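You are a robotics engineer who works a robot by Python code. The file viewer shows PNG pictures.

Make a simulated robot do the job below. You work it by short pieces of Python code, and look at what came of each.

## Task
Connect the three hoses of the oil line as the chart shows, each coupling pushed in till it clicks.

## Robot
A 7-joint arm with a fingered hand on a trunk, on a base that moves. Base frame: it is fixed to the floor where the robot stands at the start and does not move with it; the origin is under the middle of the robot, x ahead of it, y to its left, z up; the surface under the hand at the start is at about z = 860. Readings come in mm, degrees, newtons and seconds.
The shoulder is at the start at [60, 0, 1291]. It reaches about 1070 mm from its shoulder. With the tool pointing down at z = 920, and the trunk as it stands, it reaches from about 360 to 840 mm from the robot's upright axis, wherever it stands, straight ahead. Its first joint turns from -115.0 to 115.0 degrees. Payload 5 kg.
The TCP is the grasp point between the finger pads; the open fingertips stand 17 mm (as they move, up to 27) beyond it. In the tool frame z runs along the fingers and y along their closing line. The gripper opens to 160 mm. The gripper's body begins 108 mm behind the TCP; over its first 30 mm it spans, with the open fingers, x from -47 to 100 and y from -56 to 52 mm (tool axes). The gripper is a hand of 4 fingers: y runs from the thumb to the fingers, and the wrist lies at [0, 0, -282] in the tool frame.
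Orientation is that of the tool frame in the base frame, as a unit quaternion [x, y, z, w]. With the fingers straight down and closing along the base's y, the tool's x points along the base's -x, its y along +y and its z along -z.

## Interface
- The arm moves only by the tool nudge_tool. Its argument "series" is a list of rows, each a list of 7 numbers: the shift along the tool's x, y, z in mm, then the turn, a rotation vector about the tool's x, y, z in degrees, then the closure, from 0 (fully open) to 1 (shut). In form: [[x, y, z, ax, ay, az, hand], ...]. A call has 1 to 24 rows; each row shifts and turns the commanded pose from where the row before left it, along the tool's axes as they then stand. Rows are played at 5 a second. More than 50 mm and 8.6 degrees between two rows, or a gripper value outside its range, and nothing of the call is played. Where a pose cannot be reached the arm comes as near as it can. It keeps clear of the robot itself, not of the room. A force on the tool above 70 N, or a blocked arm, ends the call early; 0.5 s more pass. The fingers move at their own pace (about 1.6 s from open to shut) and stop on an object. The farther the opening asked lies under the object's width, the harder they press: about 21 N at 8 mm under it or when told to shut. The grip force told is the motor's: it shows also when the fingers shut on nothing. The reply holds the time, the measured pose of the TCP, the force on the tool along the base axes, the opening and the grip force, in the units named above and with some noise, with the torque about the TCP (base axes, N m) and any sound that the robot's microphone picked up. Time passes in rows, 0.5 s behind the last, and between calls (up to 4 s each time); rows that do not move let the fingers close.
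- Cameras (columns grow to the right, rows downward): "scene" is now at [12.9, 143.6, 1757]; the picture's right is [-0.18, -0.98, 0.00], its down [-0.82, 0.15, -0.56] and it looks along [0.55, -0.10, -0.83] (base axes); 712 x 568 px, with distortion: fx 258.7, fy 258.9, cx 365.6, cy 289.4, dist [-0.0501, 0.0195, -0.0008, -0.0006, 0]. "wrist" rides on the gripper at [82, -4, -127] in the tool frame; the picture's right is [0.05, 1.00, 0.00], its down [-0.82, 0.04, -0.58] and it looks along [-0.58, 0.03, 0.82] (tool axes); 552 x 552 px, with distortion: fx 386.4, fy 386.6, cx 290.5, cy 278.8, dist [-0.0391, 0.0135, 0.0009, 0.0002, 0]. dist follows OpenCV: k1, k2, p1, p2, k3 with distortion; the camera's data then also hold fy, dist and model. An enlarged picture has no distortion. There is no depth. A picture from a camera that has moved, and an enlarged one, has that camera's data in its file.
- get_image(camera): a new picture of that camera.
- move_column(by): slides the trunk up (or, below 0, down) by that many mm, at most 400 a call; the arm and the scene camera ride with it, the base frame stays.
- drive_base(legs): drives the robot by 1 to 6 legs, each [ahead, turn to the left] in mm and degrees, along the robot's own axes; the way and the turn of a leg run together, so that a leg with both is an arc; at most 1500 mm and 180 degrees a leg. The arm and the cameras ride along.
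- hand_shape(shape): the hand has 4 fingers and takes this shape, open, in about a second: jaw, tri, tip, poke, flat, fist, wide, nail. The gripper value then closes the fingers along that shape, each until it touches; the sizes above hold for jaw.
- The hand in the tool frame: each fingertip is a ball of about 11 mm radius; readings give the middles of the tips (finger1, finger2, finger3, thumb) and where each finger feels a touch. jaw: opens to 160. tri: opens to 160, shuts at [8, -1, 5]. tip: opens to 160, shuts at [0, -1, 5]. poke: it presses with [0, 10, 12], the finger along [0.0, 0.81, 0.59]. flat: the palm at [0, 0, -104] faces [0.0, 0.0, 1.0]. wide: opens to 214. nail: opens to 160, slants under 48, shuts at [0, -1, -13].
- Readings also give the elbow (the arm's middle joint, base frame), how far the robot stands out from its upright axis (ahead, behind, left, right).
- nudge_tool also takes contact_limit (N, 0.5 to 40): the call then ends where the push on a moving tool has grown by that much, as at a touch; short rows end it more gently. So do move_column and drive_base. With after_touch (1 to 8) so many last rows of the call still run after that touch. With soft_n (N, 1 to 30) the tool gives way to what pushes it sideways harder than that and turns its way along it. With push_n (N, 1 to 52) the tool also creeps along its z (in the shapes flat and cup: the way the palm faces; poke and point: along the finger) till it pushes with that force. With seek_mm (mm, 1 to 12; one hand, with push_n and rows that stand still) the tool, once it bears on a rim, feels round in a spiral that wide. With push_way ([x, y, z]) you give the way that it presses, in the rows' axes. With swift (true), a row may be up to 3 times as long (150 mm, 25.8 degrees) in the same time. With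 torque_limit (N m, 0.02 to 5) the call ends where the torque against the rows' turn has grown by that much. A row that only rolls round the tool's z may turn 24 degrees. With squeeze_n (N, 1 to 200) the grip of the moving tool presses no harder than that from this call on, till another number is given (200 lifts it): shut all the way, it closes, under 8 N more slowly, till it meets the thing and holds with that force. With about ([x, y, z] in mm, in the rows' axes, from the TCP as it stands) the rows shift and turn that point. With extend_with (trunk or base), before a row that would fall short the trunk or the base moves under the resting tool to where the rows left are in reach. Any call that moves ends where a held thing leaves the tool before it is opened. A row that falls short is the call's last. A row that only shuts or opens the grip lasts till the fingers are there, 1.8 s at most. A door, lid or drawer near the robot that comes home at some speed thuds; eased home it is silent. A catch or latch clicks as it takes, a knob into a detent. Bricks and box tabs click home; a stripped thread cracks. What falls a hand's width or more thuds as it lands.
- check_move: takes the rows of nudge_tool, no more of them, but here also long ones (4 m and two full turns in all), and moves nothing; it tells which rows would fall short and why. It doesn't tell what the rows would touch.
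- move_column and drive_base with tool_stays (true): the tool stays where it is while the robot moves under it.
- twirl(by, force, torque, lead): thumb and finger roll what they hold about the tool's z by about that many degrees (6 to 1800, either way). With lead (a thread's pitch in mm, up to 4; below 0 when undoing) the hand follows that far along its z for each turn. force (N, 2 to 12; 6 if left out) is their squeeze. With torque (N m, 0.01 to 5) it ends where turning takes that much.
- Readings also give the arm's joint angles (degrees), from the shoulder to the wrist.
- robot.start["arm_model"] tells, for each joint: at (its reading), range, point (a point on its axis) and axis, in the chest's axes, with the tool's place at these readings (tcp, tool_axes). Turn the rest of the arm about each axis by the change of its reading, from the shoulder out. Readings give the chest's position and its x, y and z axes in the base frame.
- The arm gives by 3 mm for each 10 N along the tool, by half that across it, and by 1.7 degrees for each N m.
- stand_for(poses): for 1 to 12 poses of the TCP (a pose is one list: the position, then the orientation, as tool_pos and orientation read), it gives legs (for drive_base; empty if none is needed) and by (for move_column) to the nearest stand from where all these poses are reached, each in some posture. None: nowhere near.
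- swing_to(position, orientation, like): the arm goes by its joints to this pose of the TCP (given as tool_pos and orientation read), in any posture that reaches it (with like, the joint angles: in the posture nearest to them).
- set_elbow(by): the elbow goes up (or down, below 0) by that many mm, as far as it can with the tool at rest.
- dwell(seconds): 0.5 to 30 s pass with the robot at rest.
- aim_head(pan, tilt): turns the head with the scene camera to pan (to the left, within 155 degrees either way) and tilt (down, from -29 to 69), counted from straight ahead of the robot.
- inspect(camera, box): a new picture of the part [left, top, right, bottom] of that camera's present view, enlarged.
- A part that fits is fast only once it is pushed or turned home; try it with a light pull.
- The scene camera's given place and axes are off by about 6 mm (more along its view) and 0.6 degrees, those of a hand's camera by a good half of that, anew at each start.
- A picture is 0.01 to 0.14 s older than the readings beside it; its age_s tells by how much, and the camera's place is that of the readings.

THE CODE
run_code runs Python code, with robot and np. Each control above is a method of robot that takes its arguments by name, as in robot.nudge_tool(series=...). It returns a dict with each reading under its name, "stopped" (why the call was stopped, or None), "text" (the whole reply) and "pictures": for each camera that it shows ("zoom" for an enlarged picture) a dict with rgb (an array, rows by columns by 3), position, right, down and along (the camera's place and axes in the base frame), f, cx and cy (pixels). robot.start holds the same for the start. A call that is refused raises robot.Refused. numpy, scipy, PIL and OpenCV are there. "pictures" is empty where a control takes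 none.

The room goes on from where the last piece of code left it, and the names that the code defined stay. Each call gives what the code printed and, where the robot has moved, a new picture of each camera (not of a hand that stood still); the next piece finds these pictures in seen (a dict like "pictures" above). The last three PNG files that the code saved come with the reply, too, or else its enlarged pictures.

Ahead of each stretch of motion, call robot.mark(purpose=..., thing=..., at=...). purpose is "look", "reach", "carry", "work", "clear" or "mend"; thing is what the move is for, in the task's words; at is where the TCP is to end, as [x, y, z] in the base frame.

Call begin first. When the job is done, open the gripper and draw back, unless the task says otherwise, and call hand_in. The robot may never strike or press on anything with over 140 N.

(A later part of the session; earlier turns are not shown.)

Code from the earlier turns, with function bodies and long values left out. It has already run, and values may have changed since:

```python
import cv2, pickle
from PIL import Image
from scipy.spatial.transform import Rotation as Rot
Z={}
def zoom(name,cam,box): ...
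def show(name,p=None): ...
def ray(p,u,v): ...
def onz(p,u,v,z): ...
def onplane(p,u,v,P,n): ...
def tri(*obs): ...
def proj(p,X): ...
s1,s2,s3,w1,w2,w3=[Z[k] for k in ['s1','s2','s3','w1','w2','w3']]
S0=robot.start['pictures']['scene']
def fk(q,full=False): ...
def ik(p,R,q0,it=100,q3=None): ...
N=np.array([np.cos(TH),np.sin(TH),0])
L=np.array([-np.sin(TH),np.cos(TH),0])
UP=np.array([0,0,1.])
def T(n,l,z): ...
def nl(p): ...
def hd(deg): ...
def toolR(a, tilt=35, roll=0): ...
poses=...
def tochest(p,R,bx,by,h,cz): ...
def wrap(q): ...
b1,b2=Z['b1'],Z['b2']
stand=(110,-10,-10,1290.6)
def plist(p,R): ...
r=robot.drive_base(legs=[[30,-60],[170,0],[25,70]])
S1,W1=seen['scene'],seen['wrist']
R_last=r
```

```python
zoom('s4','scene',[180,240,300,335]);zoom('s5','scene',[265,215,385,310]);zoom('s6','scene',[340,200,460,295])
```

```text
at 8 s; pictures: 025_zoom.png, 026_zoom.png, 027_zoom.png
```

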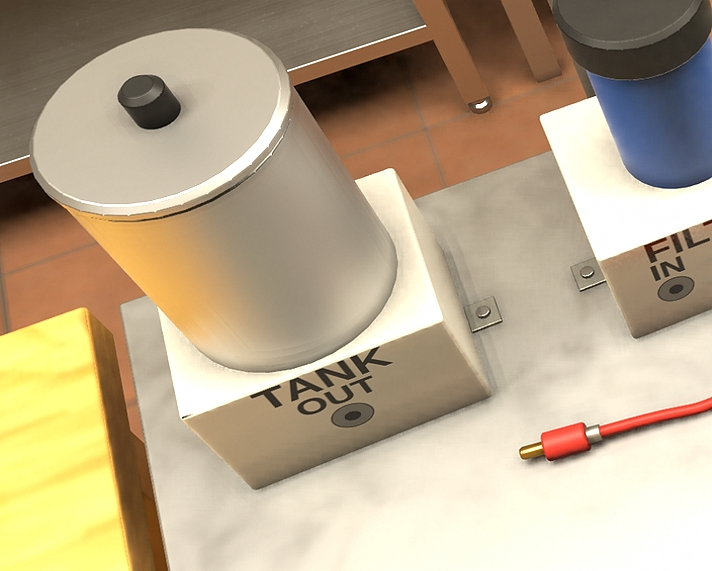

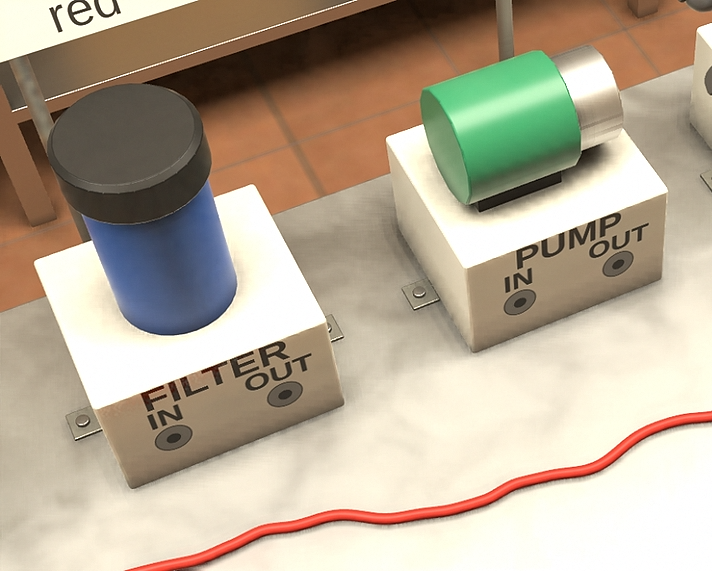

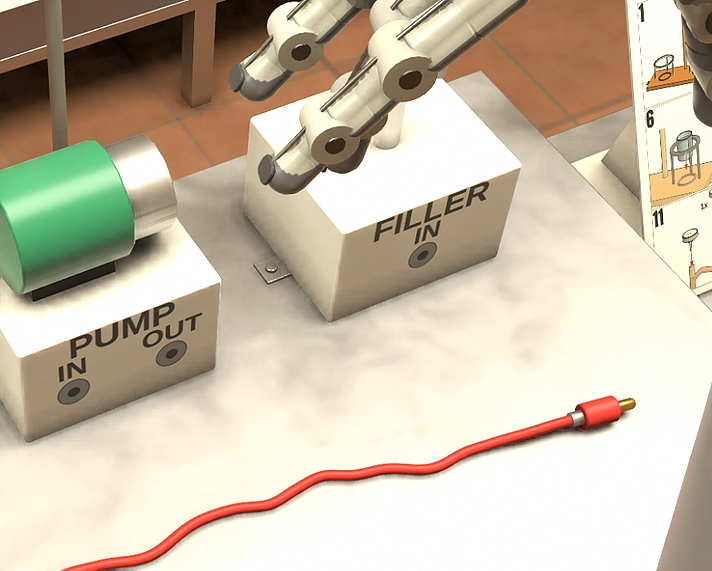

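```python
from scipy.optimize import least_squares
s4,s5,s6,w4,w5,w6=[Z[k] for k in ['s4','s5','s6','w4','w5','w6']]
# observations: (picture, camera kind, view id, point name, u, v)
OBS=[]
def ob(p,kind,view,**kw):
    for k,(u,v) in kw.items(): OBS.append((p,kind,view,k,u,v))
ob(s1,'s',0,pumpIn=(192,375),pumpOut=(273.5,327),pump_bl=(153,432),pump_br=(309,343),pump_tl=(148,344),pump_tr=(312,254),pump_Tl=(36,242),filler_bl=(403,283),filler_Tl=(298,102),redR_tip=(692,308),redR_body=(663,321))
ob(s2,'s',0,tankOut=(263.5,396),filtIn=(552.5,224.5),filtOut=(647.5,168),tank_bl=(175,490),tank_br=(387,360),tank_tr=(347,283),tank_tl=(108,416),filt_bl=(516,282),filt_br=(696,174),filt_tl=(485,201),filt_tr=(681,86),filt_Tl=(384,79),redL_tip=(437,405),redL_body=(478,386))
ob(w2,'w',1,fillerIn=(216,270.5),filler_bl=(342,182),filler_br=(115,268),filler_tl=(334,301),filler_tr=(83,392),filler_Tl=(447,455))
ob(w3,'w',1,pumpIn=(296,146),pumpOut=(151,201),pump_bl=(352,78),pump_br=(80,184),pump_tl=(404,190),pump_tr=(94,301),pump_Tl=(474,377))
ob(w1,'w',1,redR_tip=(77,278),redR_body=(147,259))
ob(s4,'s',2,tankOut=(352.5,415),filtIn=(676,289),tank_bl=(257,490),tank_br=(490,396),tank_tr=(443,321),tank_tl=(181,417),filt_bl=(637,338),filt_tl=(599,259),filt_Tl=(540,117),redL_tip=(521,454),redL_body=(565,441))
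ob(s5,'s',2,filtIn=(173.5,437.5),filtOut=(285,394),pumpIn=(519.5,301.5),pumpOut=(618,263.5),filt_bl=(133,489),filt_br=(344,404),filt_tl=(95,408),filt_tr=(327,321),filt_Tl=(33,261),pump_bl=(475,353),pump_br=(662,278),pump_tl=(467,269),pump_tr=(667,191),pump_Tl=(386,137))
ob(s6,'s',2,fillerIn=(422.5,254.5),filler_bl=(331,322),filler_br=(496,254),filler_tl=(343,234),filler_tr=(522,165),filler_Tl=(250,117),redR_tip=(634,403),redR_body=(600,411))
ob(w4,'w',3,fillerIn=(229.5,155.5),filler_bl=(407,74),filler_br=(83,145),filler_tl=(400,198),filler_tr=(32,275),filler_Tl=(481,438),filler_Tr=(153,498))
ob(w5,'w',3,pumpIn=(331.5,119),pumpOut=(138.5,160.5),pump_bl=(399,57),pump_br=(39,138),pump_tl=(480,171),pump_tr=(62,257),pump_Tr=(115,509))
ob(w6,'w',3,redR_tip=(114,276),redR_body=(238,264))
def corr(p,e):
    # e: shift (camera axes, mm) and turn (camera axes, deg)
    Rc=np.column_stack([p['right'],p['down'],p['along']]).astype(float)
    U,_,Vt=np.linalg.svd(Rc);Rc=U@Vt
    q=dict(p);q['position']=p['position']+Rc@e[:3]
    R2=Rc@Rot.from_rotvec(np.radians(e[3:6])).as_matrix()
    q['right'],q['down'],q['along']=R2.T
    return q
GN=['th','zt','w','d','h','ph','po','n_tank','n_filt','n_pump','n_filler','l_tank','l_filt','l_pump','l_filler']
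G0=np.array([29.5,855,160,140,100,40,40,735,735,735,735,134,-126,-386,-650.])
PORT={'tankOut':('tank',0),'filtIn':('filt',1),'filtOut':('filt',-1),'pumpIn':('pump',1),'pumpOut':('pump',-1),'fillerIn':('filler',0)}
def gpoint(g,name):
    n_=hd(g['th']);l_=np.cross(UP,n_)
    if name in PORT:
        u,s=PORT[name];return g['n_'+u]*n_+(g['l_'+u]+s*g['po'])*l_+(g['zt']+g['ph'])*UP
    u,c=name.split('_')
    return (g['n_'+u]+(g['d'] if c[0]=='T' else 0))*n_+(g['l_'+u]+(g['w']/2 if c[1]=='l' else -g['w']/2))*l_+(g['zt']+(0 if c[0]=='b' else g['h']))*UP
def isg(name): return name in PORT or name.split('_')[0] in ('tank','filt','pump','filler')
def bundle(verbose=True):
    global G,ES,EW,FP,EV
    free=sorted({o[3] for o in OBS if not isg(o[3])});views=sorted({o[2] for o in OBS})
    f0=[onz(*[(o[0],o[4],o[5]) for o in OBS if o[3]==k][0],865) for k in free]
    x0=np.r_[G0,np.zeros(12),np.zeros(6*len(views)),np.ravel(f0)]
    ng=len(G0)
    def unpack(x):
        return dict(zip(GN,x[:ng])),x[ng:ng+6],x[ng+6:ng+12],dict(zip(views,x[ng+12:ng+12+6*len(views)].reshape(-1,6))),dict(zip(free,x[ng+12+6*len(views):].reshape(-1,3)))
    def res(x):
        g,es,ew,ev,fp=unpack(x);out=[];cache={}
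        for p,kind,view,name,u,v in OBS:
            if id(p) not in cache: cache[id(p)]=corr(p,(es if kind=='s' else ew)+ev[view])
            X=gpoint(g,name) if isg(name) else fp[name]
            out+=list((proj(cache[id(p)],X)-[u,v])/(0.8 if name in PORT else 2.0))
        out+=list(es/[5,5,7,.5,.5,.5])+list(ew/[3,3,4,.3,.3,.3])
        for v in views: out+=list(ev[v]/([1.5,1.5,1.5,.1,.1,.1] if v<2 else [.5,.5,.5,.08,.08,.08]))
        for k in free:
            if k.endswith('_body') or k.endswith('_tip'): out.append((fp[k][2]-g['zt']-10)/1.0)
        out+=list(EXTRA(g,ew))
        return np.array(out)
    s=least_squares(res,x0,loss='soft_l1',f_scale=2)
    G,ES,EW,EV,FP=unpack(s.x)
    cov=np.linalg.inv(s.jac.T@s.jac);sd=np.sqrt(np.diag(cov))
    if verbose:
        print('rms',np.sqrt(np.mean(s.fun**2)))
        print({k:(round(v,2),round(e,2)) for (k,v),e in zip(G.items(),sd)})
        print('ES',np.round(ES,2).tolist(),'EW',np.round(EW,2).tolist(),np.round(sd[ng+6:ng+12],2).tolist())
        for k in free: print(k,FP[k],nl(FP[k]))
    return s
EXTRA=lambda g,ew:[]
s=bundle()
for k in PORT: print(k,gpoint(G,k))
```

```text
rms 0.47849277900718556
{'th': (np.float64(29.47), np.float64(0.27)), 'zt': (np.float64(860.0), np.float64(6.11)), 'w': (np.float64(157.47), np.float64(1.29)), 'd': (np.float64(138.85), np.float64(1.27)), 'h': (np.float64(96.33), np.float64(0.99)), 'ph': (np.float64(37.67), np.float64(0.57)), 'po': (np.float64(40.06), np.float64(0.34)), 'n_tank': (np.float64(725.62), np.float64(4.22)), 'n_filt': (np.float64(725.56), np.float64(4.21)), 'n_pump': (np.float64(725.91), np.float64(4.29)), 'n_filler': (np.float64(725.87), np.float64(4.41)), 'l_tank': (np.float64(128.7), np.float64(4.9)), 'l_filt': (np.float64(-131.51), np.float64(3.9)), 'l_pump':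 (np.float64(-391.63), np.float64(3.95)), 'l_filler': (np.float64(-651.37), np.float64(5.01))}
ES [0.98, 2.41, 0.42, -0.04, 0.44, -0.29] EW [0.06, 1.14, 0.24, 0.06, 0.02, 0.14] [2.77, 2.76, 3.47, 0.2, 0.2, 0.21]
redL_body [569.4 337.4 870. ] [661.7  13.3 870. ]
redL_tip [558.8 364.6 870. ] [665.9  42.2 870. ]
redR_body [ 825.8 -337.2  870. ] [ 552.6 -700.1  870. ]
redR_tip [ 836.5 -365.5  869.7] [ 548.1 -730.1  869.7]
tankOut [568.4 469.  897.7]
filtIn [676.7 277.4 897.7]
filtOut [716.1 207.6 897.7]
pumpIn [804.9  51.1 897.7]
pumpOut [844.4 -18.7 897.7]
fillerIn [ 952.4 -210.   897.7]
at 8 s; pictures: none, as the robot has not moved
```

```python
def chest(r): return np.array(r['chest position']),np.array(r['chest axes']).T
def fkw(q,r=None):
    c,Rb=chest(r or R_last);p,R,pts,axs=fk(q,True)
    return Rb@p+c,Rb@R,pts@Rb.T+c
def ikw(p,R,q0,q3=None,r=None):
    c,Rb=chest(r or R_last);return ik(Rb.T@(p-c),Rb.T@R,q0,200,q3)
qn=np.array(R_last['joint angles'])
print(fkw(qn)[0],R_last['tool_pos'])
a=FP['redL_tip']-FP['redL_body'];a[2]=0;a/=np.linalg.norm(a)
Rg=toolR(a,35,0);pg=FP['redL_body']-a*5-Rg[:,2]*9+UP*2
ppre=pg-Rg[:,2]*140-N*50
q1,e=ikw(ppre,Rg,[-40,60,0,90,-100,-40,-30],q3=0);print(q1,e,nl(ppre))
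for s_ in np.linspace(0,1,11):
    p,R,pts=fkw(qn+(q1-qn)*s_)
    print(round(s_,1),nl(p),'z',nl(R[:,2]*100),'idle',nl(p+R@[0,135,-14]),'th',nl(p+R@[0,-106,5]),'wr',nl(pts[5]))
print('tank top',nl(tri((s2,50,80),(s4,141,90))[0]),'filter top',nl(onplane(s5,126,138,T(795,0,0),N)))
print('chart',nl(tri((S0,254,225),(S1,245,229))[0]),nl(tri((S0,222,167),(S1,219,170))[0]),nl(tri((S0,350,120),(S1,365,138))[0]))
```

```text
[ 665.4 -182.6 1283.8] [665.7, -182.7, 1282.6]
[ -15.9   40.1    0.   114.2 -105.2  -46.3  -35.6] 5.507467246582645e-06 [598.8 -76.2 994.1]
0.0 [ 489.3 -486.6 1283.8] z [  -0.1    0.  -100. ] idle [ 529.2 -357.6 1297.8] th [ 457.9 -587.8 1278.8] wr [ 489.4 -486.5 1565.5]
0.1 [ 513.4 -532.1 1256.8] z [ -0.4 -22.6 -97.4] idle [ 543.5 -400.7 1240.6] th [ 489.7 -633.8 1275.3] wr [ 514.3 -468.4 1531.2]
0.2 [ 554.8 -561.5 1239.4] z [  6.7 -40.4 -91.2] idle [ 570.5 -432.9 1199. ] th [ 542.1 -660.1 1276.6] wr [ 536.  -447.8 1496.4]
0.3 [ 609.9 -567.4 1224.8] z [ 19.8 -50.6 -84. ] idle [ 608.4 -444.5 1167.2] th [ 609.9 -660.8 1275.1] wr [ 554.1 -424.9 1461.4]
0.4 [ 670.3 -544.8 1206.9] z [ 36.1 -51.3 -77.9] idle [ 649.9 -429.  1139.1] th [ 684.2 -632.6 1264.8] wr [ 568.6 -400.2 1426.3]
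0.5 [ 724.8 -493.3 1181.6] z [ 51.6 -42.3 -74.5] idle [ 683.5 -385.4 1110.4] th [ 754.2 -575.5 1241.9] wr [ 579.4 -374.2 1391.3]
0.6 [ 761.5 -417.1 1147.5] z [ 62.2 -24.9 -74.3] idle [ 697.3 -318.6 1079.6] th [ 808.2 -492.9 1205.2] wr [ 586.3 -347.  1356.7]
0.7 [ 770.1 -324.8 1106.5] z [ 64.2  -2.  -76.7] idle [ 681.9 -239.4 1048.8] th [ 835.6 -391.8 1156.5] wr [ 589.4 -319.3 1322.5]
0.8 [ 744.9 -228.6 1063.3] z [ 55.5  22.2 -80.2] idle [ 634.  -161.8 1022.5] th [ 828.7 -282.4 1100.1] wr [ 588.6 -291.3 1289. ]
0.9 [ 685.8 -141.7 1023.7] z [ 36.1  43.2 -82.6] idle [ 557.8 -100.  1006.5] th [ 784.2 -177.  1042.2] wr [ 584.  -263.5 1256.4]
1.0 [598.8 -76.2 994.1] z [  8.2  56.8 -81.9] idle [ 464.1  -65.  1005.6] th [704.2 -88.5 990. ] wr [ 575.8 -236.2 1224.8]
tank top [ 790.6  129.8 1158.5] filter top [ 795.  -126.8 1108.1]
chart [ 831.3  -13.1 1163. ] [ 924.5  -15.6 1324.9] [ 904.7 -493.7 1324.1]
at 8 s; pictures: none, as the robot has not moved
```

```python
ppre=T(520,-110,1090)
q1,e=ikw(ppre,Rg,[-40,60,0,90,-100,-40,-30],q3=0);print(q1,e,nl(ppre))
for s_ in np.linspace(0,1,11):
    p,R,pts=fkw(qn+(q1-qn)*s_)
    print(round(s_,1),nl(p),'z',nl(R[:,2]*100),'idle',nl(p+R@[0,135,-14]),'th',nl(p+R@[0,-106,5]),'wr',nl(pts[5]))
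Rc_=np.column_stack([W1['right'],W1['down'],W1['along']])
def pose(r): return np.array(r['tool_pos'],float),Rot.from_quat(r['orientation']).as_matrix()
p_,R_=pose(R_last)
CAMR=R_.T@Rc_;CAMP=R_.T@(W1['position']-p_);print(CAMP,np.round(CAMR,4).tolist())
def wcam(p,R):
    c=dict(W1);c['position']=p+R@CAMP;c['right'],c['down'],c['along']=(R@CAMR).T;return c
c=wcam(ppre,Rg)
for k in ['tankOut','filtIn']: print(k,proj(c,gpoint(G,k)))
print(proj(c,FP['redL_body']))
```

```text
[ -11.    20.8    0.   128.5 -111.3  -51.7  -29.6] 5.219845434042446e-06 [ 520. -110. 1090.]
0.0 [ 489.3 -486.6 1283.8] z [  -0.1    0.  -100. ] idle [ 529.2 -357.6 1297.8] th [ 457.9 -587.8 1278.8] wr [ 489.4 -486.5 1565.5]
0.1 [ 503.4 -535.  1264.5] z [  0.5 -24.  -97.1] idle [ 534.9 -404.1 1246.8] th [ 478.6 -636.2 1284.2] wr [ 501.8 -467.4 1538. ]
0.2 [ 536.  -567.2 1257.2] z [  8.6 -42.7 -90. ] idle [ 554.5 -439.9 1214.2] th [ 520.9 -664.7 1296.4] wr [ 511.7 -447.  1510.8]
0.3 [ 583.4 -575.2 1254.3] z [ 22.9 -53.1 -81.6] idle [ 586.2 -453.9 1193.4] th [ 579.8 -667.2 1307.1] wr [ 518.9 -425.6 1484.1]
0.4 [ 636.9 -553.9 1248.6] z [ 40.2 -53.4 -74.4] idle [ 621.8 -439.5 1177.2] th [ 646.3 -640.5 1309.2] wr [ 523.5 -403.5 1458.1]
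0.5 [ 684.7 -503.  1235. ] z [ 56.5 -43.4 -70.2] idle [ 649.1 -395.6 1160. ] th [ 709.3 -584.7 1298.1] wr [ 525.5 -380.9 1432.8]
0.6 [ 714.3 -427.5 1211.7] z [ 67.2 -24.6 -69.8] idle [ 655.2 -328.6 1139.9] th [ 756.6 -503.7 1272.2] wr [ 524.8 -358.1 1408.3]
0.7 [ 715.2 -337.2 1180.2] z [ 68.7  -0.6 -72.6] idle [ 630.6 -250.7 1118.6] th [ 777.5 -405.  1232.8] wr [ 521.5 -335.4 1384.8]
0.8 [ 681.6 -244.9 1145. ] z [ 58.9  24.1 -77.1] idle [ 572.6 -177.1 1101.1] th [ 763.7 -299.6 1184.1] wr [ 515.7 -313.  1362.3]
0.9 [ 614.2 -165.  1112.7] z [ 37.8  44.7 -81. ] idle [ 486.6 -122.9 1093.6] th [ 712.1 -200.8 1132.5] wr [ 507.5 -291.1 1340.9]
1.0 [ 520. -110. 1090.] z [  8.2  56.8 -81.9] idle [ 385.2  -98.7 1101.5] th [ 625.3 -122.2 1085.9] wr [ 497.  -270.  1320.7]
[  81.5   -5.2 -129.2] [[0.0541, -0.816, -0.5754], [0.9985, 0.0442, 0.0313], [-0.0001, -0.5762, 0.8172]]
tankOut [145.7 190.6]
filtIn [ 3.3 13. ]
[161.   95.3]
at 8 s; pictures: none, as the robot has not moved
```

```python
robot.mark(purpose='reach',thing='red hose, left coupling',at=[float(v) for v in pg])
r=robot.swing_to(position=[float(v) for v in ppre],orientation=[float(v) for v in Rot.from_matrix(Rg).as_quat()],like=[float(v) for v in q1])
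R_last=r;print(r['text'])
```

```text
t: 13.1
tool_pos: [507.1, 160.6, 1089.3]
orientation: [0.787, -0.54, -0.247, -0.17]
contact_force: [0.2, -0.7, -0.4]
wrist_torque: [0.04, 0.05, -0.04]
width: 159.9
grip_force: 0.1
shape: tip
fingertips: [[30.7, 124.6, -15.0], [0.5, 89.8, 6.1], [-29.8, 124.5, -15.6], [0.3, -92.5, 3.6]]
joint angles: [-10.6, 20.7, 0.6, 128.5, -111.7, -51.4, -29.2]
elbow: [349.1, -84.2, 1638.2]
trunk travel left (down, up): [-900.0, 90.0]
robot x, y, heading: [132.4, -164.3, 12.4]
stands out: [544.0, 302.0, 345.0, 345.0]
chest position: [131.4, -164.7, 1291.0]
chest axes: [[0.977, 0.2132, 0.0], [-0.2132, 0.977, -0.0001], [0.0, 0.0001, 1.0]]
head pan, tilt: [-10.2, 56.3]
at 13 s; pictures: scene, wrist
```

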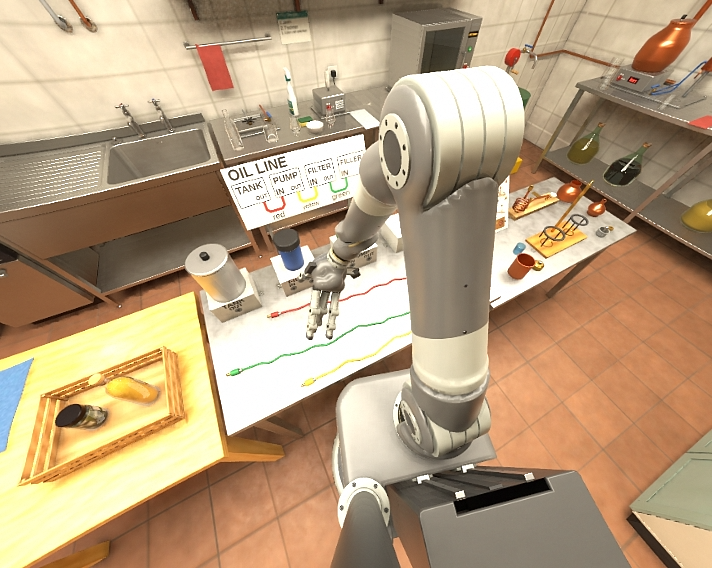

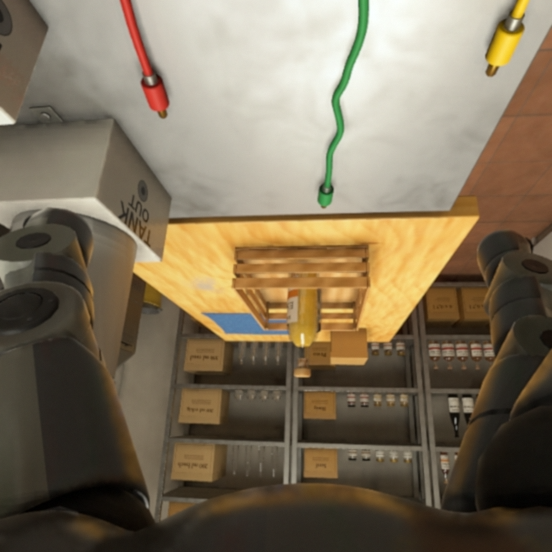

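```python
S2,W2=seen['scene'],seen['wrist']
zoom('w7','wrist',[110,45,202,137]);zoom('w8','wrist',[40,110,200,270]);zoom('w9','wrist',[455,0,547,92])
```

```text
at 13 s; pictures: 030_zoom.png, 031_zoom.png, 032_zoom.png
```

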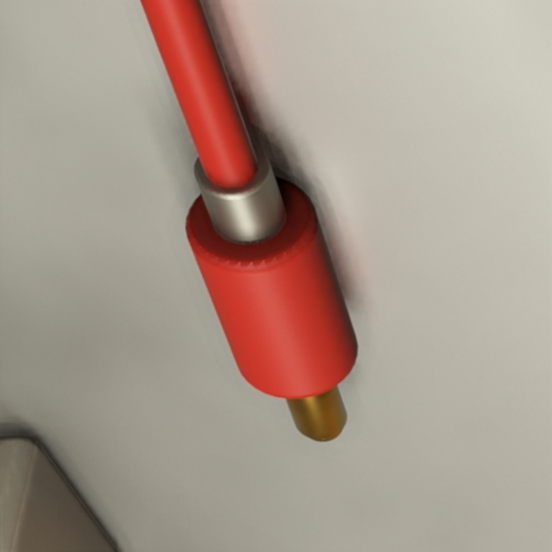

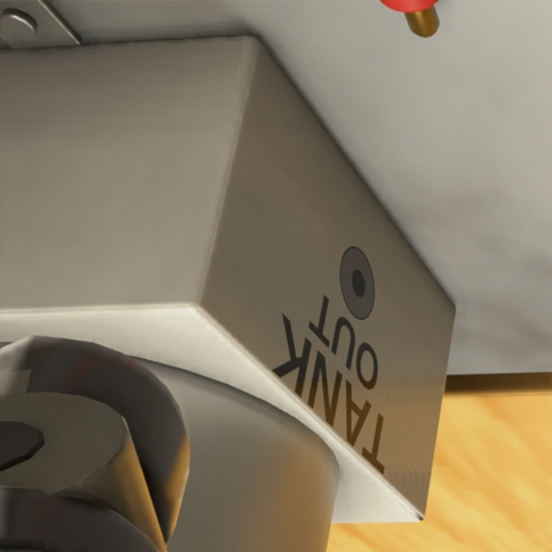

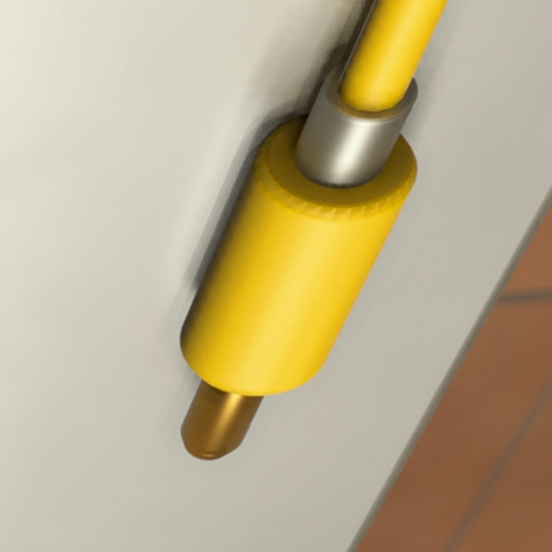

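```python
w7,w8,w9=Z['w7'],Z['w8'],Z['w9']
ob(w8,'w',4,tankOut=(357.5,283),tank_br=(254,35),tank_bl=(456,306),tank_tr=(197,305),tank_tl=(424,521))
ob(w7,'w',4,redL_body=(272,288))
s=bundle()
from scipy.ndimage import map_coordinates,gaussian_filter
from scipy.spatial import ConvexHull
DIM=dict(Rb=10.,Lb=30.,b=1.0,rt=4.4,Lt=15.5,c=2.0,rt2=2.8,rf=5.5,Lf=10.)
def pj(p,X):
    X=np.atleast_2d(X)-p['position'];z=X@p['along']
    if p.get('dist') is not None:
        x=X@p['right']/z;y=X@p['down']/z;k1,k2,p1,p2,k3=p['dist'];r2=x*x+y*y;d=1+k1*r2+k2*r2*r2
        return np.c_[p['cx']+p['f']*(x*d+2*p1*x*y+p2*(r2+2*x*x)),p['cy']+p['fy']*(y*d+p1*(r2+2*y*y)+2*p2*x*y)]
    return np.c_[p['cx']+p['f']*(X@p['right'])/z,p['cy']+p['f']*(X@p['down'])/z]
ANG=np.linspace(0,2*np.pi,72,endpoint=False)
def circ(c,a,r):
    u=np.cross(a,[0.3,0.2,0.9]);u/=np.linalg.norm(u);v=np.cross(a,u)
    return c+r*(np.outer(np.cos(ANG),u)+np.outer(np.sin(ANG),v))
def hulls(p,c,a,D):
    # c: middle of the sleeve; a: axis toward the nose
    h=D['Lb']/2
    prof={'body':[(-h,D['Rb']-D['b']),(-h+D['b'],D['Rb']),(h-D['b'],D['Rb']),(h,D['Rb']-D['b'])],
          'tip':[(h,D['rt']),(h+D['Lt']-D['c'],D['rt']),(h+D['Lt'],D['rt2'])],
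          'fer':[(-h,D['rf']),(-h-D['Lf'],D['rf'])],'hose':[(-h-D['Lf'],4.6),(-h-D['Lf']-25,6.0)]}
    out={}
    for k,pr in prof.items():
        P=pj(p,np.vstack([circ(c+a*s_,a,r_) for s_,r_ in pr]));out[k]=P[ConvexHull(P).vertices]
    return out
def sdist(poly,Q):
    e=np.roll(poly,-1,0)-poly;n=np.c_[e[:,1],-e[:,0]];n/=np.linalg.norm(n,axis=1)[:,None]+1e-12
    return (Q@n.T-(poly*n).sum(1)).max(1)
def samp(poly,step=4):
    P=[];Nn=[];e=np.roll(poly,-1,0)-poly;ln=np.linalg.norm(e,axis=1);cs=np.r_[0,np.cumsum(ln)]
    for t in np.arange(0,cs[-1],step):
        i=min(np.searchsorted(cs,t,'right')-1,len(ln)-1);P.append(poly[i]+e[i]*(t-cs[i])/ln[i]);Nn.append([e[i,1]/ln[i],-e[i,0]/ln[i]])
    return np.array(P),np.array(Nn)
def feat(p):
    if 'feat' not in p:
        im=p['rgb'].astype(float);im=gaussian_filter(im,(1,1,0));sm=im.sum(2,keepdims=True)+40
        p['feat']=np.dstack([im/sm*400,im.mean(2,keepdims=True)*0.35])
    return p['feat']
def findedges(p,P,Nn,rng,F=None):
    F=feat(p) if F is None else F;ts=np.arange(-rng-1,rng+1.01,0.5)
    X=P[:,None,:]+ts[None,:,None]*Nn[:,None,:]
    V=np.stack([map_coordinates(F[:,:,k],[X[...,1],X[...,0]],order=1,mode='nearest') for k in range(F.shape[2])],-1)
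    g=np.linalg.norm(V[:,4:]-V[:,:-4],axis=-1);t=ts[2:-2]
    i=g.argmax(1);ok=(g.max(1)>5)&(i>0)&(i<len(t)-1)
    i=np.clip(i,1,len(t)-2);k=np.arange(len(P));d=(g[k,i-1]-g[k,i+1])/(2*(g[k,i-1]-2*g[k,i]+g[k,i+1])-1e-9)
    Q=P+Nn*(t[i]+0.5*np.clip(d,-1,1))[:,None];H,Wd=F.shape[:2]
    return Q,ok&(P[:,0]>3)&(P[:,1]>3)&(P[:,0]<Wd-4)&(P[:,1]<H-4)
def edgepts(p,c,a,D,rng,skip=None):
    H=hulls(p,c,a,D);out={};behind=(c-p['position'])@a>0
    for k in ['body','tip','fer']:
        P,Nn=samp(H[k],3);m=np.ones(len(P),bool)
        if k=='body': m&=(sdist(H['fer'],P)>3)&(sdist(H['hose'],P)>3)&((sdist(H['tip'],P)>2))
        if k=='tip': m&=sdist(H['body'],P)>3
        if k=='fer':
            m&=sdist(H['hose'],P)>2
            if not behind: m&=sdist(H['body'],P)>3
        if skip is not None: m&=~skip(P,k)
        Q,ok=findedges(p,P,Nn,rng);out[k]=Q[m&ok]
    return out
def axis(yaw,pitch): return hd(yaw)*np.cos(np.radians(pitch))+UP*np.sin(np.radians(pitch))
def overlay(p,c,a,D,name,E=None,extra=None):
    im=np.ascontiguousarray(p['rgb'].astype(np.uint8).copy())
    if c is not None:
      for k,h in hulls(p,c,a,D).items():
        if k!='hose': cv2.polylines(im,[np.round(h*16).astype(np.int32)],True,(0,255,255),1,cv2.LINE_AA,4)
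    for Q in (E or {}).values():
        for q in Q: cv2.circle(im,tuple(np.round(q*16).astype(int)),16,(0,0,255),-1,cv2.LINE_AA,4)
    for h in (extra or []): cv2.polylines(im,[np.round(h*16).astype(np.int32)],True,(255,0,255),1,cv2.LINE_AA,4)
    if name: Image.fromarray(im).save(name+'.png')
    return im
def cw(p,view=None): feat(p);return corr(p,EW+(EV[view] if view is not None else 0))
def cs_(p,view=None): feat(p);return corr(p,ES+(EV[view] if view is not None else 0))
# calibrate dimensions on three lying couplings
views=[(cw(w6,3),(238,264),(114,276)),(cw(w7,4),(272,288),(324,428)),(cw(w9,4),(298,255),(207,443))]
X=[]
for p,b_,t_ in views:
    c=onz(p,*b_,G['zt']+10);t=onz(p,*t_,G['zt']+10);X+=[c[0],c[1],np.degrees(np.arctan2(*(t-c)[1::-1]))]
keys=['Rb','Lb','rt','Lt','rf','Lf','c','rt2','b'];x=np.r_[X,[DIM[k] for k in keys]];xd0=x[9:].copy()
def unp(x,i):
    D=dict(zip(keys,x[9:]));return np.array([x[3*i],x[3*i+1],G['zt']+D['Rb']]),axis(x[3*i+2],0),D
for rng in [10,6,4,3]:
    Es=[edgepts(v[0],*unp(x,i),rng) for i,v in enumerate(views)]
    def res(x):
        o=[(x[9:]-xd0)/2]
        for i,v in enumerate(views):
            H=hulls(v[0],*unp(x,i));o+=[sdist(H[k],Q) for k,Q in Es[i].items() if len(Q)]
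        return np.concatenate(o)
    so=least_squares(res,x,loss='cauchy',f_scale=1);x=so.x
print(dict(zip(keys,np.round(x[9:],2))),x[:9],np.median(np.abs(so.fun)))
DIM=dict(zip(keys,x[9:]))
Image.fromarray(np.hstack([overlay(v[0],*unp(x,i),None,Es[i]) for i,v in enumerate(views)])).save('fit.png')
```

```text
rms 0.5185364226293171
{'th': (np.float64(29.33), np.float64(0.24)), 'zt': (np.float64(860.27), np.float64(4.18)), 'w': (np.float64(157.15), np.float64(0.92)), 'd': (np.float64(138.74), np.float64(0.93)), 'h': (np.float64(96.24), np.float64(0.81)), 'ph': (np.float64(37.83), np.float64(0.49)), 'po': (np.float64(39.97), np.float64(0.25)), 'n_tank': (np.float64(727.84), np.float64(2.34)), 'n_filt': (np.float64(727.91), np.float64(2.29)), 'n_pump': (np.float64(728.37), np.float64(2.37)), 'n_filler': (np.float64(728.36), np.float64(2.5)), 'l_tank': (np.float64(128.22), np.float64(3.82)), 'l_filt': (np.float64(-131.62), np.float64(2.76)), 'l_pump': (np.float64(-391.26), np.float64(2.22)), 'l_filler': (np.float64(-650.45), np.float64(2.48))}
ES [1.01, 1.03, 3.34, -0.0, 0.44, -0.17] EW [-0.05, 1.59, 2.11, -0.02, -0.03, 0.28] [1.89, 2.52, 2.1, 0.17, 0.19, 0.19]
redL_body [574.1 336.8 869.3] [665.5  10.4 869.3]
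redL_tip [562.1 364.  870.3] [668.4  40.  870.3]
redR_body [ 826.9 -336.9  870.3] [ 553.8 -700.4  870.3]
redR_tip [ 837.5 -365.2  870. ] [ 549.1 -730.3  870. ]
{'Rb': np.float64(9.68), 'Lb': np.float64(27.86), 'rt': np.float64(4.22), 'Lt': np.float64(15.58), 'rf': np.float64(5.58), 'Lf': np.float64(8.53), 'c': np.float64(1.94), 'rt2': np.float64(3.0), 'b': np.float64(1.16)} [ 827.1 -336.7  -69.3  573.7  336.   110.6  329.5  166.2  119.4] 0.32093299493271843
at 13 s; pictures: fit.png
```

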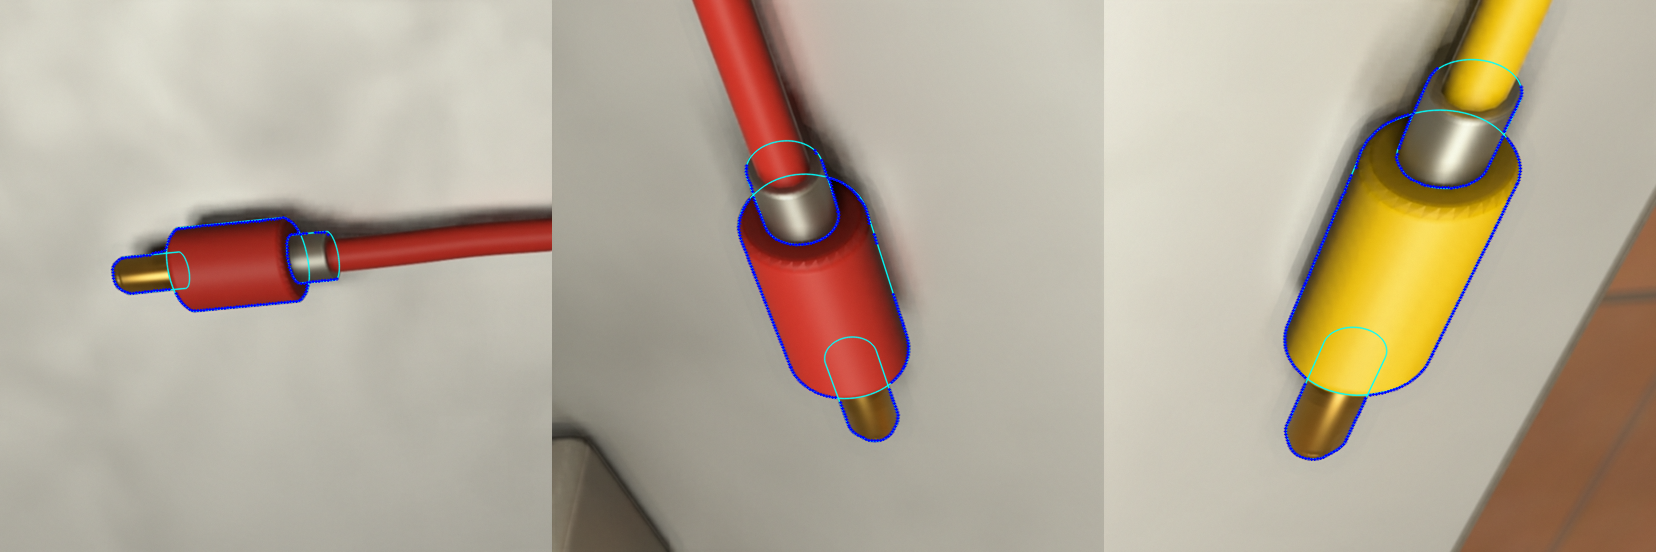

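```python
from scipy.spatial.transform import Slerp
from scipy.interpolate import CubicSpline
CMD=[ppre.copy(),Rg.copy(),0.0]
def mkrows(ps,Rs,cs):
    rows=[];p,R=CMD[0],CMD[1]
    for pn,Rn,c in zip(ps,Rs,cs):
        rows.append([float(v) for v in np.r_[R.T@(pn-p),np.degrees(Rot.from_matrix(R.T@Rn).as_rotvec()),c]]);p,R=pn,Rn
    return rows
def path(wps,n=None,vmax=42,wmax=7.5,c=None,crange=(0,0.6)):
    # smooth path from the commanded pose through waypoints [(p,R),...]
    P=np.array([CMD[0]]+[w[0] for w in wps]);Rs=Rot.from_matrix([CMD[1]]+[w[1] for w in wps])
    d=np.array([max(np.linalg.norm(P[i+1]-P[i])/vmax,np.degrees((Rs[i].inv()*Rs[i+1]).magnitude())/wmax,1e-3) for i in range(len(wps))])
    t=np.r_[0,np.cumsum(d)]
    from scipy.interpolate import PchipInterpolator
    Bm=np.column_stack([N,L,UP]);sp=PchipInterpolator(t,P@Bm);sl=Slerp(t,Rs)
    m=n or max(1,int(np.ceil(t[-1]+1)))
    while True:
        w=np.ones(m)
        if m>=3: w[0]=0.55;w[-1]=0.4
        if m>=6: w[-2]=0.8
        tt=np.minimum(np.cumsum(w)/w.sum()*t[-1],t[-1])
        ps=sp(tt)@Bm.T;RR=sl(tt).as_matrix()
        c1=CMD[2] if c is None else c
        cs=CMD[2]+(c1-CMD[2])*np.clip((np.arange(1,m+1)/m-crange[0])/(crange[1]-crange[0]),0,1)
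        rows=np.array(mkrows(ps,RR,cs))
        if np.linalg.norm(rows[:,:3],axis=1).max()<49.5 and np.linalg.norm(rows[:,3:6],axis=1).max()<8.5: return ps,RR,cs
        m+=1
def brief(r):
    p,R=pose(r)
    print('t',r['t'],'stopped',r['stopped'],'| nl',nl(p),'err',nl(p-CMD[0]),np.degrees(Rot.from_matrix(R@CMD[1].T).as_rotvec()),'| F(nl)',nl(np.array(r['contact_force'])),'Tq',r['wrist_torque'],'w',r['width'],'g',r['grip_force'])
    print('  tips',r['fingertips'],'q',r['joint angles'])
    known=['stopped','text','t','tool_pos','orientation','contact_force','wrist_torque','width','grip_force','shape','fingertips','joint angles','elbow','trunk travel left (down, up)','robot x, y, heading','stands out','chest position','chest axes','head pan, tilt','pictures']
    for ln in r['text'].split('\n'):
        if ln.split(':')[0] not in known: print('  >',ln)
def play(ps,RR,cs,**kw):
    global R_last
    for i in range(0,len(ps),24):
        sl=slice(i,i+24);rows=mkrows(ps[sl],RR[sl],cs[sl])
        r=robot.nudge_tool(series=rows,**kw);R_last=r
        CMD[:]=[np.array(ps[sl][-1]),np.array(RR[sl][-1]),float(cs[sl][-1])]
        brief(r)
        if r['stopped'] or 'push_n' in kw or 'soft_n' in kw:
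            CMD[0],CMD[1]=pose(r);break
    return r
def check(ps,RR,cs):
    print(robot.check_move(series=mkrows(ps,RR,cs)[:24])['text'])
def clo(w): return 1-w/160
cC=np.array([573.7,336.0,G['zt']+9.7]);aC=hd(110.6)
Rg=toolR(aC,35);pg=cC-aC*3+UP*2-Rg[:,2]*9
pl=path([(pg-Rg[:,2]*45,Rg)],vmax=35,c=clo(34),crange=(0,0.75))
print(len(pl[0]));check(*pl)
r=play(*pl)
```

```text
8
every row is in reach
fingertips at the last pose, as now bent (base frame): [[480.0, 229.0, 911.0], [500.0, 276.0, 911.0], [463.0, 275.0, 946.0], [672.0, 339.0, 913.0]]
t 15.2 stopped None | nl [656.6 -26.4 917.4] err [-2.9 -2.7  1.2] [ 0.4 -2.2 -1.2] | F(nl) [-11.8  -4.1  11.5] Tq [0.38, -1.38, -0.81] w 54.7 g 0.1
  tips [[30.4, 123.7, -14.9], [0.7, 31.1, 5.4], [-30.4, 123.7, -14.8], [0.5, -47.6, 3.2]] q [-17.5, 53.5, 5.5, 102.3, -104.2, -36.4, -38.4]
  > touch: [-, -, -, [1.6, -80.6, -49.1]]
  > joints allow a turn about the tool's z of: [200.0, -170.0]
at 15 s; pictures: scene, wrist
```

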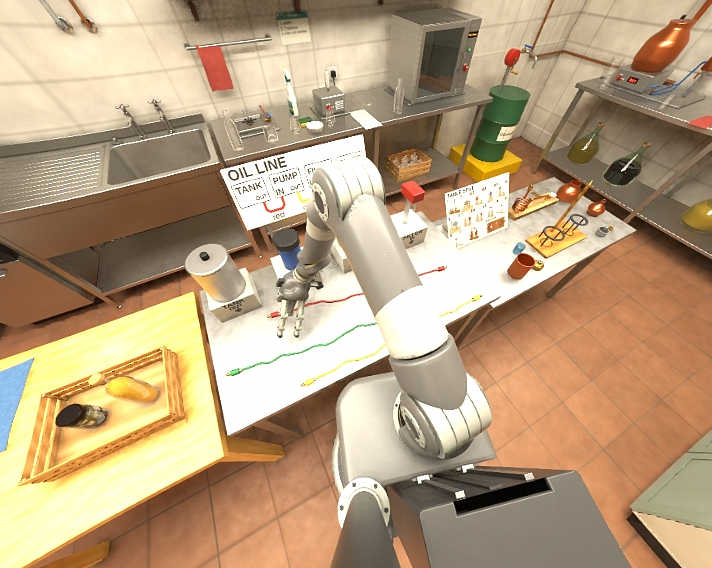

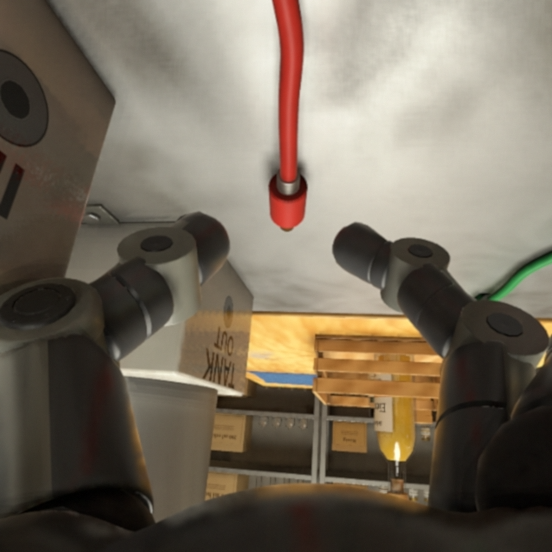

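```python
S3,W3=seen['scene'],seen['wrist']
zoom('w10','wrist',[242,155,334,247]);zoom('w11','wrist',[0,20,160,180]);zoom('w12','wrist',[150,240,310,400])
p_,R_=pose(R_last)
def intool(p,u,v,x,pp=None):
    p0,R0=pp or pose(R_last)
    X=onplane(p,u,v,p0+R0[:,0]*x,R0[:,0]);return R0.T@(X-p0)
for nm,u,v in [('thK1',42,303),('thK2',157,244),('fK1',503,325),('fK2',420,251)]:
    print(nm,intool(W3,u,v,12))
print('tip balls',proj(W3,p_+R_@[0.5,-47.6,3.2]),proj(W3,p_+R_@[0.7,31.1,5.4]))
print('touch',nl(p_+R_@[1.6,-80.6,-49.1]))
```

```text
thK1 [ 12.  -69.4 -45.5]
thK2 [ 12.  -47.2 -11.6]
fK1 [ 12.   58.5 -47.6]
fK2 [12.  45.7 -8.7]
tip balls [170.6 250.4] [368.1 255.3]
touch [729.3 -68.9 960. ]
at 15 s; pictures: 036_zoom.png, 037_zoom.png, 038_zoom.png
```

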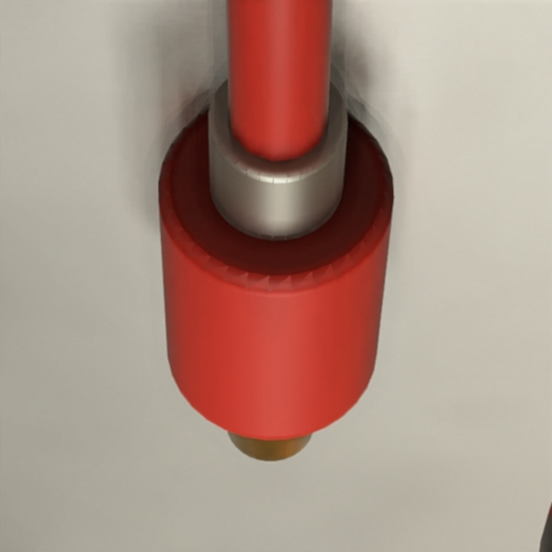

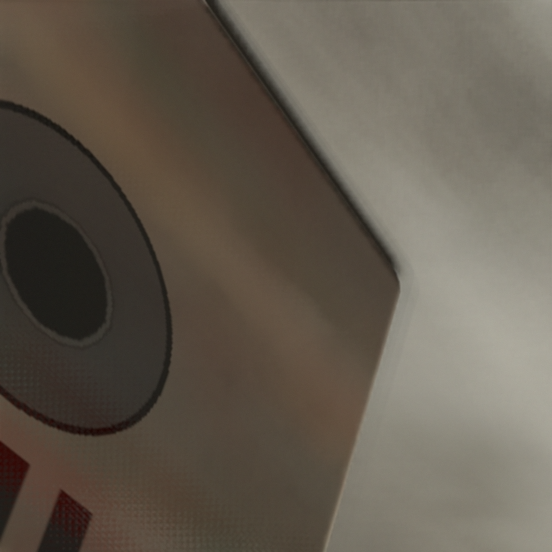

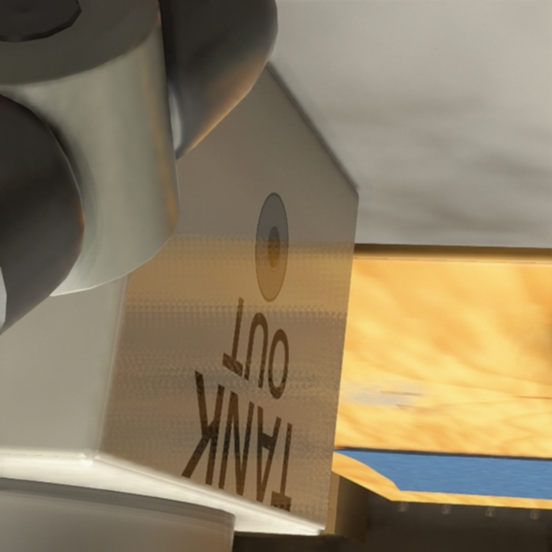

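```python
r=robot.get_image(camera='wrist');print(r['text']);print(r.keys())
print({a:b for a,b in r['pictures']['wrist'].items() if a!='rgb'})
print({a:b for a,b in Z['w10'].items() if a!='rgb'})
print('cmd cam',CMD[0]+CMD[1]@CAMP, (CMD[1]@CAMR)[:,2].round(4).tolist(),W3['along'].tolist())
```

```text
taken
dict_keys(['stopped', 'text', 'taken', 'pictures'])
{'position': array([633.4, 170.2, 976.4]), 'right': array([-0.9, -0.4, -0.1]), 'down': array([-0.2,  0.3,  0.9]), 'along': array([-0.3,  0.9, -0.3]), 'f': 386.4, 'cx': 290.5, 'cy': 278.8, 'fy': 386.6, 'dist': array([-0.,  0.,  0.,  0.,  0.]), 'model': 'radial', 'age_s': 0.037}
{'position': array([633.4, 170.2, 976.4]), 'right': array([-0.9, -0.4, -0.1]), 'down': array([-0.2,  0.3,  0.9]), 'along': array([-0.3,  0.9, -0.3]), 'f': 2301.6, 'cx': 290.9, 'cy': 741.1, 'age_s': 0.037}
cmd cam [640.1 174.2 975.2] [-0.36, 0.869, -0.3394] [-0.3309, 0.8775, -0.347]
at 15 s; pictures: none, as the robot has not moved
```

```python
w10,w11,w12=Z['w10'],Z['w11'],Z['w12']
ob(w11,'w',5,filtIn=(55,273),filt_bl=(402,277))
ob(w12,'w',5,tankOut=(273,246),tank_bl=(359,193),tank_tl=(325,533),tank_tr=(93,461))
def fitc(p,c,yaw,pitch=0,lying=False,rngs=(12,7,4,3),skip=None,name='fit',prior=None):
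    x=np.r_[c,yaw,pitch]
    for rng in rngs:
        E=edgepts(p,x[:3],axis(x[3],x[4]),DIM,rng,skip)
        def res(x):
            H=hulls(p,x[:3],axis(x[3],x[4]),DIM);o=[sdist(H[k],Q) for k,Q in E.items() if len(Q)]
            if lying: o.append([(x[4])*1.0]*9)
            if prior is not None: o.append(prior(x))
            return np.concatenate(o)
        so=least_squares(res,x,loss='cauchy',f_scale=max(1,rng/4));x=so.x
    overlay(p,x[:3],axis(x[3],x[4]),DIM,name,E)
    print('fit',x[:3],'nl',nl(x[:3]),'yaw/pitch',x[3:],'med',np.median(np.abs(so.fun)).round(2),{k:len(v) for k,v in E.items()})
    return x
p=cw(w10);c0=onz(p,275,285,870)
x=fitc(p,c0,110.6,lying=True)
OBS.append((w10,'w',5,'redL_body',*proj(p,x[:3])))
OBS[:]=[o for o in OBS if not (o[0] is w7)]
OBS.append((w7,'w',4,'redL_body',*proj(views[1][0],[573.7,336.0,860.27+9.68])))
s=bundle()
def handpts(w):
    h=w/2;k=(w-34)/2
    ch=[[(0,-42,-102),(0,-69-0.55*k,-45.5),(0,-47-0.9*k,-11.6),(0,-13-h,4)],[(0,38,-106),(0,58.5+0.55*k,-47.6),(0,45.7+0.9*k,-8.7),(0,11+h,5.5)]]
    for x_ in (30,-30): ch.append([(x_,38,-106),(x_,82,-62),(x_,110,-34),(x_,124,-15)])
    P=[];nm=[]
    for c,n_ in zip(ch,['thumb','f2','f1','f3']):
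        c=np.array(c,float)
        for i in range(3):
            for t in np.linspace(0,1,8): P.append(np.r_[c[i]+(c[i+1]-c[i])*t,11 if i==2 and t>0.5 else 13]);nm.append(n_+str(i))
    for x_ in (-35,0,35):
        for y_ in (-42,0,40):
            for z_ in (-116,-155): P.append([x_,y_,z_,14]);nm.append('palm')
    P.append([82,-4,-127,26]);nm.append('cam');P.append([0,0,-220,50]);nm.append('wrist');P.append([0,0,-282,55]);nm.append('wrist')
    return np.array(P),nm
def clear(p,R,w,table=False):
    HP,nm=handpts(w);X=HP[:,:3]@R.T+p;n_=hd(G['th']);Q=np.c_[X@n_,X@np.cross(UP,n_),X[:,2]];best=(1e9,)
    for u in ['tank','filt','pump','filler']:
        c=np.array([G['n_'+u]+G['d']/2,G['l_'+u],G['zt']+G['h']/2]);q=np.abs(Q-c)-[G['d']/2,G['w']/2,G['h']/2]
        d=np.linalg.norm(np.maximum(q,0),axis=1)+np.minimum(q.max(1),0)-HP[:,3]
        rad,top={'tank':(68,1165),'filt':(46,1112),'pump':(62,1045),'filler':(45,1150)}[u]
        q=np.c_[np.linalg.norm(Q[:,:2]-c[:2],axis=1)-rad,Q[:,2]-top]
        d=np.minimum(d,np.linalg.norm(np.maximum(q,0),axis=1)+np.minimum(q.max(1),0)-HP[:,3])
        i=d.argmin()
        if d[i]<best[0]: best=(round(d[i],1),u,nm[i])
    if table:
        d=Q[:,2]-G['zt']-HP[:,3];return best,{k:round(min(d[i] for i in range(len(nm)) if nm[i].startswith(k)),1) for k in ['thumb','f2','f1','cam']}
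    return best
print('now',clear(*pose(R_last),34))
cC=FP['redL_body'].copy()
for tilt in [35,28,24,20]:
    Rg=toolR(aC,tilt);pg=cC-aC*2+UP*2-Rg[:,2]*4.5
    Ri=toolR(N,tilt);pi_=gpoint(G,'tankOut')-N*16+UP*2-Ri[:,2]*4.5
    print(tilt,clear(pg,Rg,34,True),'| ins',clear(pi_,Ri,34))
```

```text
fit [574.3 338.8 868.2] nl [666.7  12.1 868.2] yaw/pitch [110.7   0. ] med 0.25 {'body': 232, 'tip': 31, 'fer': 124}
rms 0.5826849044055771
{'th': (np.float64(29.51), np.float64(0.2)), 'zt': (np.float64(858.82), np.float64(3.11)), 'w': (np.float64(157.29), np.float64(0.51)), 'd': (np.float64(138.69), np.float64(0.69)), 'h': (np.float64(97.4), np.float64(0.46)), 'ph': (np.float64(38.5), np.float64(0.3)), 'po': (np.float64(40.22), np.float64(0.16)), 'n_tank': (np.float64(727.96), np.float64(1.48)), 'n_filt': (np.float64(727.75), np.float64(1.43)), 'n_pump': (np.float64(727.95), np.float64(1.53)), 'n_filler': (np.float64(727.85), np.float64(1.71)), 'l_tank': (np.float64(129.14), np.float64(2.42)), 'l_filt': (np.float64(-130.92), np.float64(2.08)), 'l_pump': (np.float64(-391.05), np.float64(1.99)), 'l_filler': (np.float64(-650.91), np.float64(2.17))}
ES [-1.25, 1.3, 1.62, -0.05, 0.45, -0.3] EW [1.07, 1.97, 1.37, 0.0, 0.08, 0.14] [1.57, 2.48, 2.01, 0.1, 0.15, 0.15]
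redL_body [572.6 339.6 867.2] [665.6  13.7 867.2]
redL_tip [560.7 366.8 868.8] [668.6  43.2 868.8]
redR_body [ 827.7 -335.5  868.9] [ 555.2 -699.6  868.9]
redR_tip [ 838.5 -363.8  868.6] [ 550.7 -729.5  868.6]
now (np.float64(-3.7), 'filt', 'thumb0')
35 ((np.float64(4.9), 'filt', 'thumb0'), {'thumb': np.float64(-0.2), 'f2': np.float64(-1.4), 'f1': np.float64(-1.8), 'cam': np.float64(45.1)}) | ins (np.float64(4.4), 'tank', 'f22')
28 ((np.float64(10.3), 'filt', 'thumb0'), {'thumb': np.float64(-0.2), 'f2': np.float64(-1.5), 'f1': np.float64(2.5), 'cam': np.float64(62.0)}) | ins (np.float64(4.5), 'tank', 'f22')
24 ((np.float64(13.9), 'filt', 'thumb0'), {'thumb': np.float64(-0.2), 'f2': np.float64(-1.5), 'f1': np.float64(5.0), 'cam': np.float64(71.2)}) | ins (np.float64(4.6), 'tank', 'f22')
20 ((np.float64(18.0), 'filt', 'thumb0'), {'thumb': np.float64(-0.1), 'f2': np.float64(-1.5), 'f1': np.float64(7.5), 'cam': np.float64(79.9)}) | ins (np.float64(3.1), 'tank', 'f31')
at 15 s; pictures: fit.png
```

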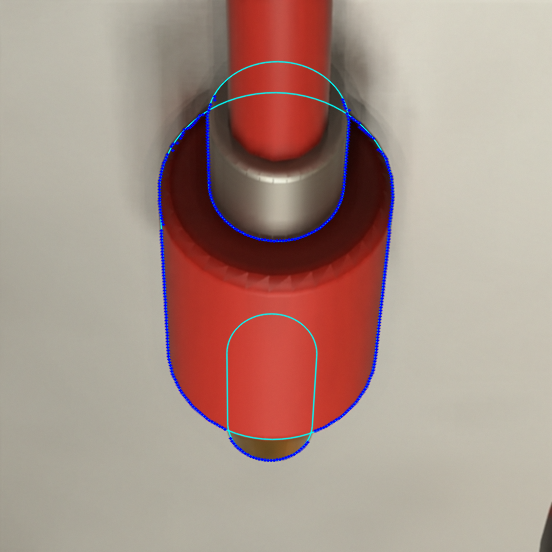

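```python
cC=np.array([573.4,339.2,868.3]);aC=hd(110.7)
Rg=toolR(aC,28);pg=cC-aC*2+UP*2-Rg[:,2]*4.5+Rg[:,1]*1.0
pl=path([(T(655,-8,916),toolR(aC,32)),(pg+UP*22-N*2,Rg),(pg+UP*10,Rg)],vmax=18,wmax=4)
for p,R in zip(pl[0],pl[1]): print(nl(p),clear(p,R,34))
robot.mark(purpose='reach',thing='red hose, left coupling',at=[float(v) for v in pg])
r=play(*pl)
```

```text
[656.4 -15.6 916.2] (np.float64(-5.9), 'filt', 'thumb0')
[655.6  -3.5 914.6] (np.float64(3.6), 'filt', 'thumb0')
[660.3   6.9 903.3] (np.float64(10.1), 'filt', 'thumb0')
[663.7   9.  890.1] (np.float64(10.5), 'filt', 'thumb0')
[664.5   9.  884.3] (np.float64(10.1), 'filt', 'thumb0')
t 16.9 stopped None | nl [664.5   9.4 882.5] err [ 0.   0.5 -1.8] [ 0.2  0.2 -0.1] | F(nl) [-0.2  1.3  0.9] Tq [-0.01, 0.02, -0.01] w 34.5 g 0.1
  tips [[30.0, 123.2, -13.0], [0.0, 27.9, 5.7], [-30.3, 125.3, -15.0], [0.1, -29.6, 4.0]] q [-27.9, 57.9, -0.1, 94.9, -111.0, -36.2, -24.3]
  > joints allow a turn about the tool's z of: [200.0, -180.0]
at 17 s; pictures: scene, wrist
```

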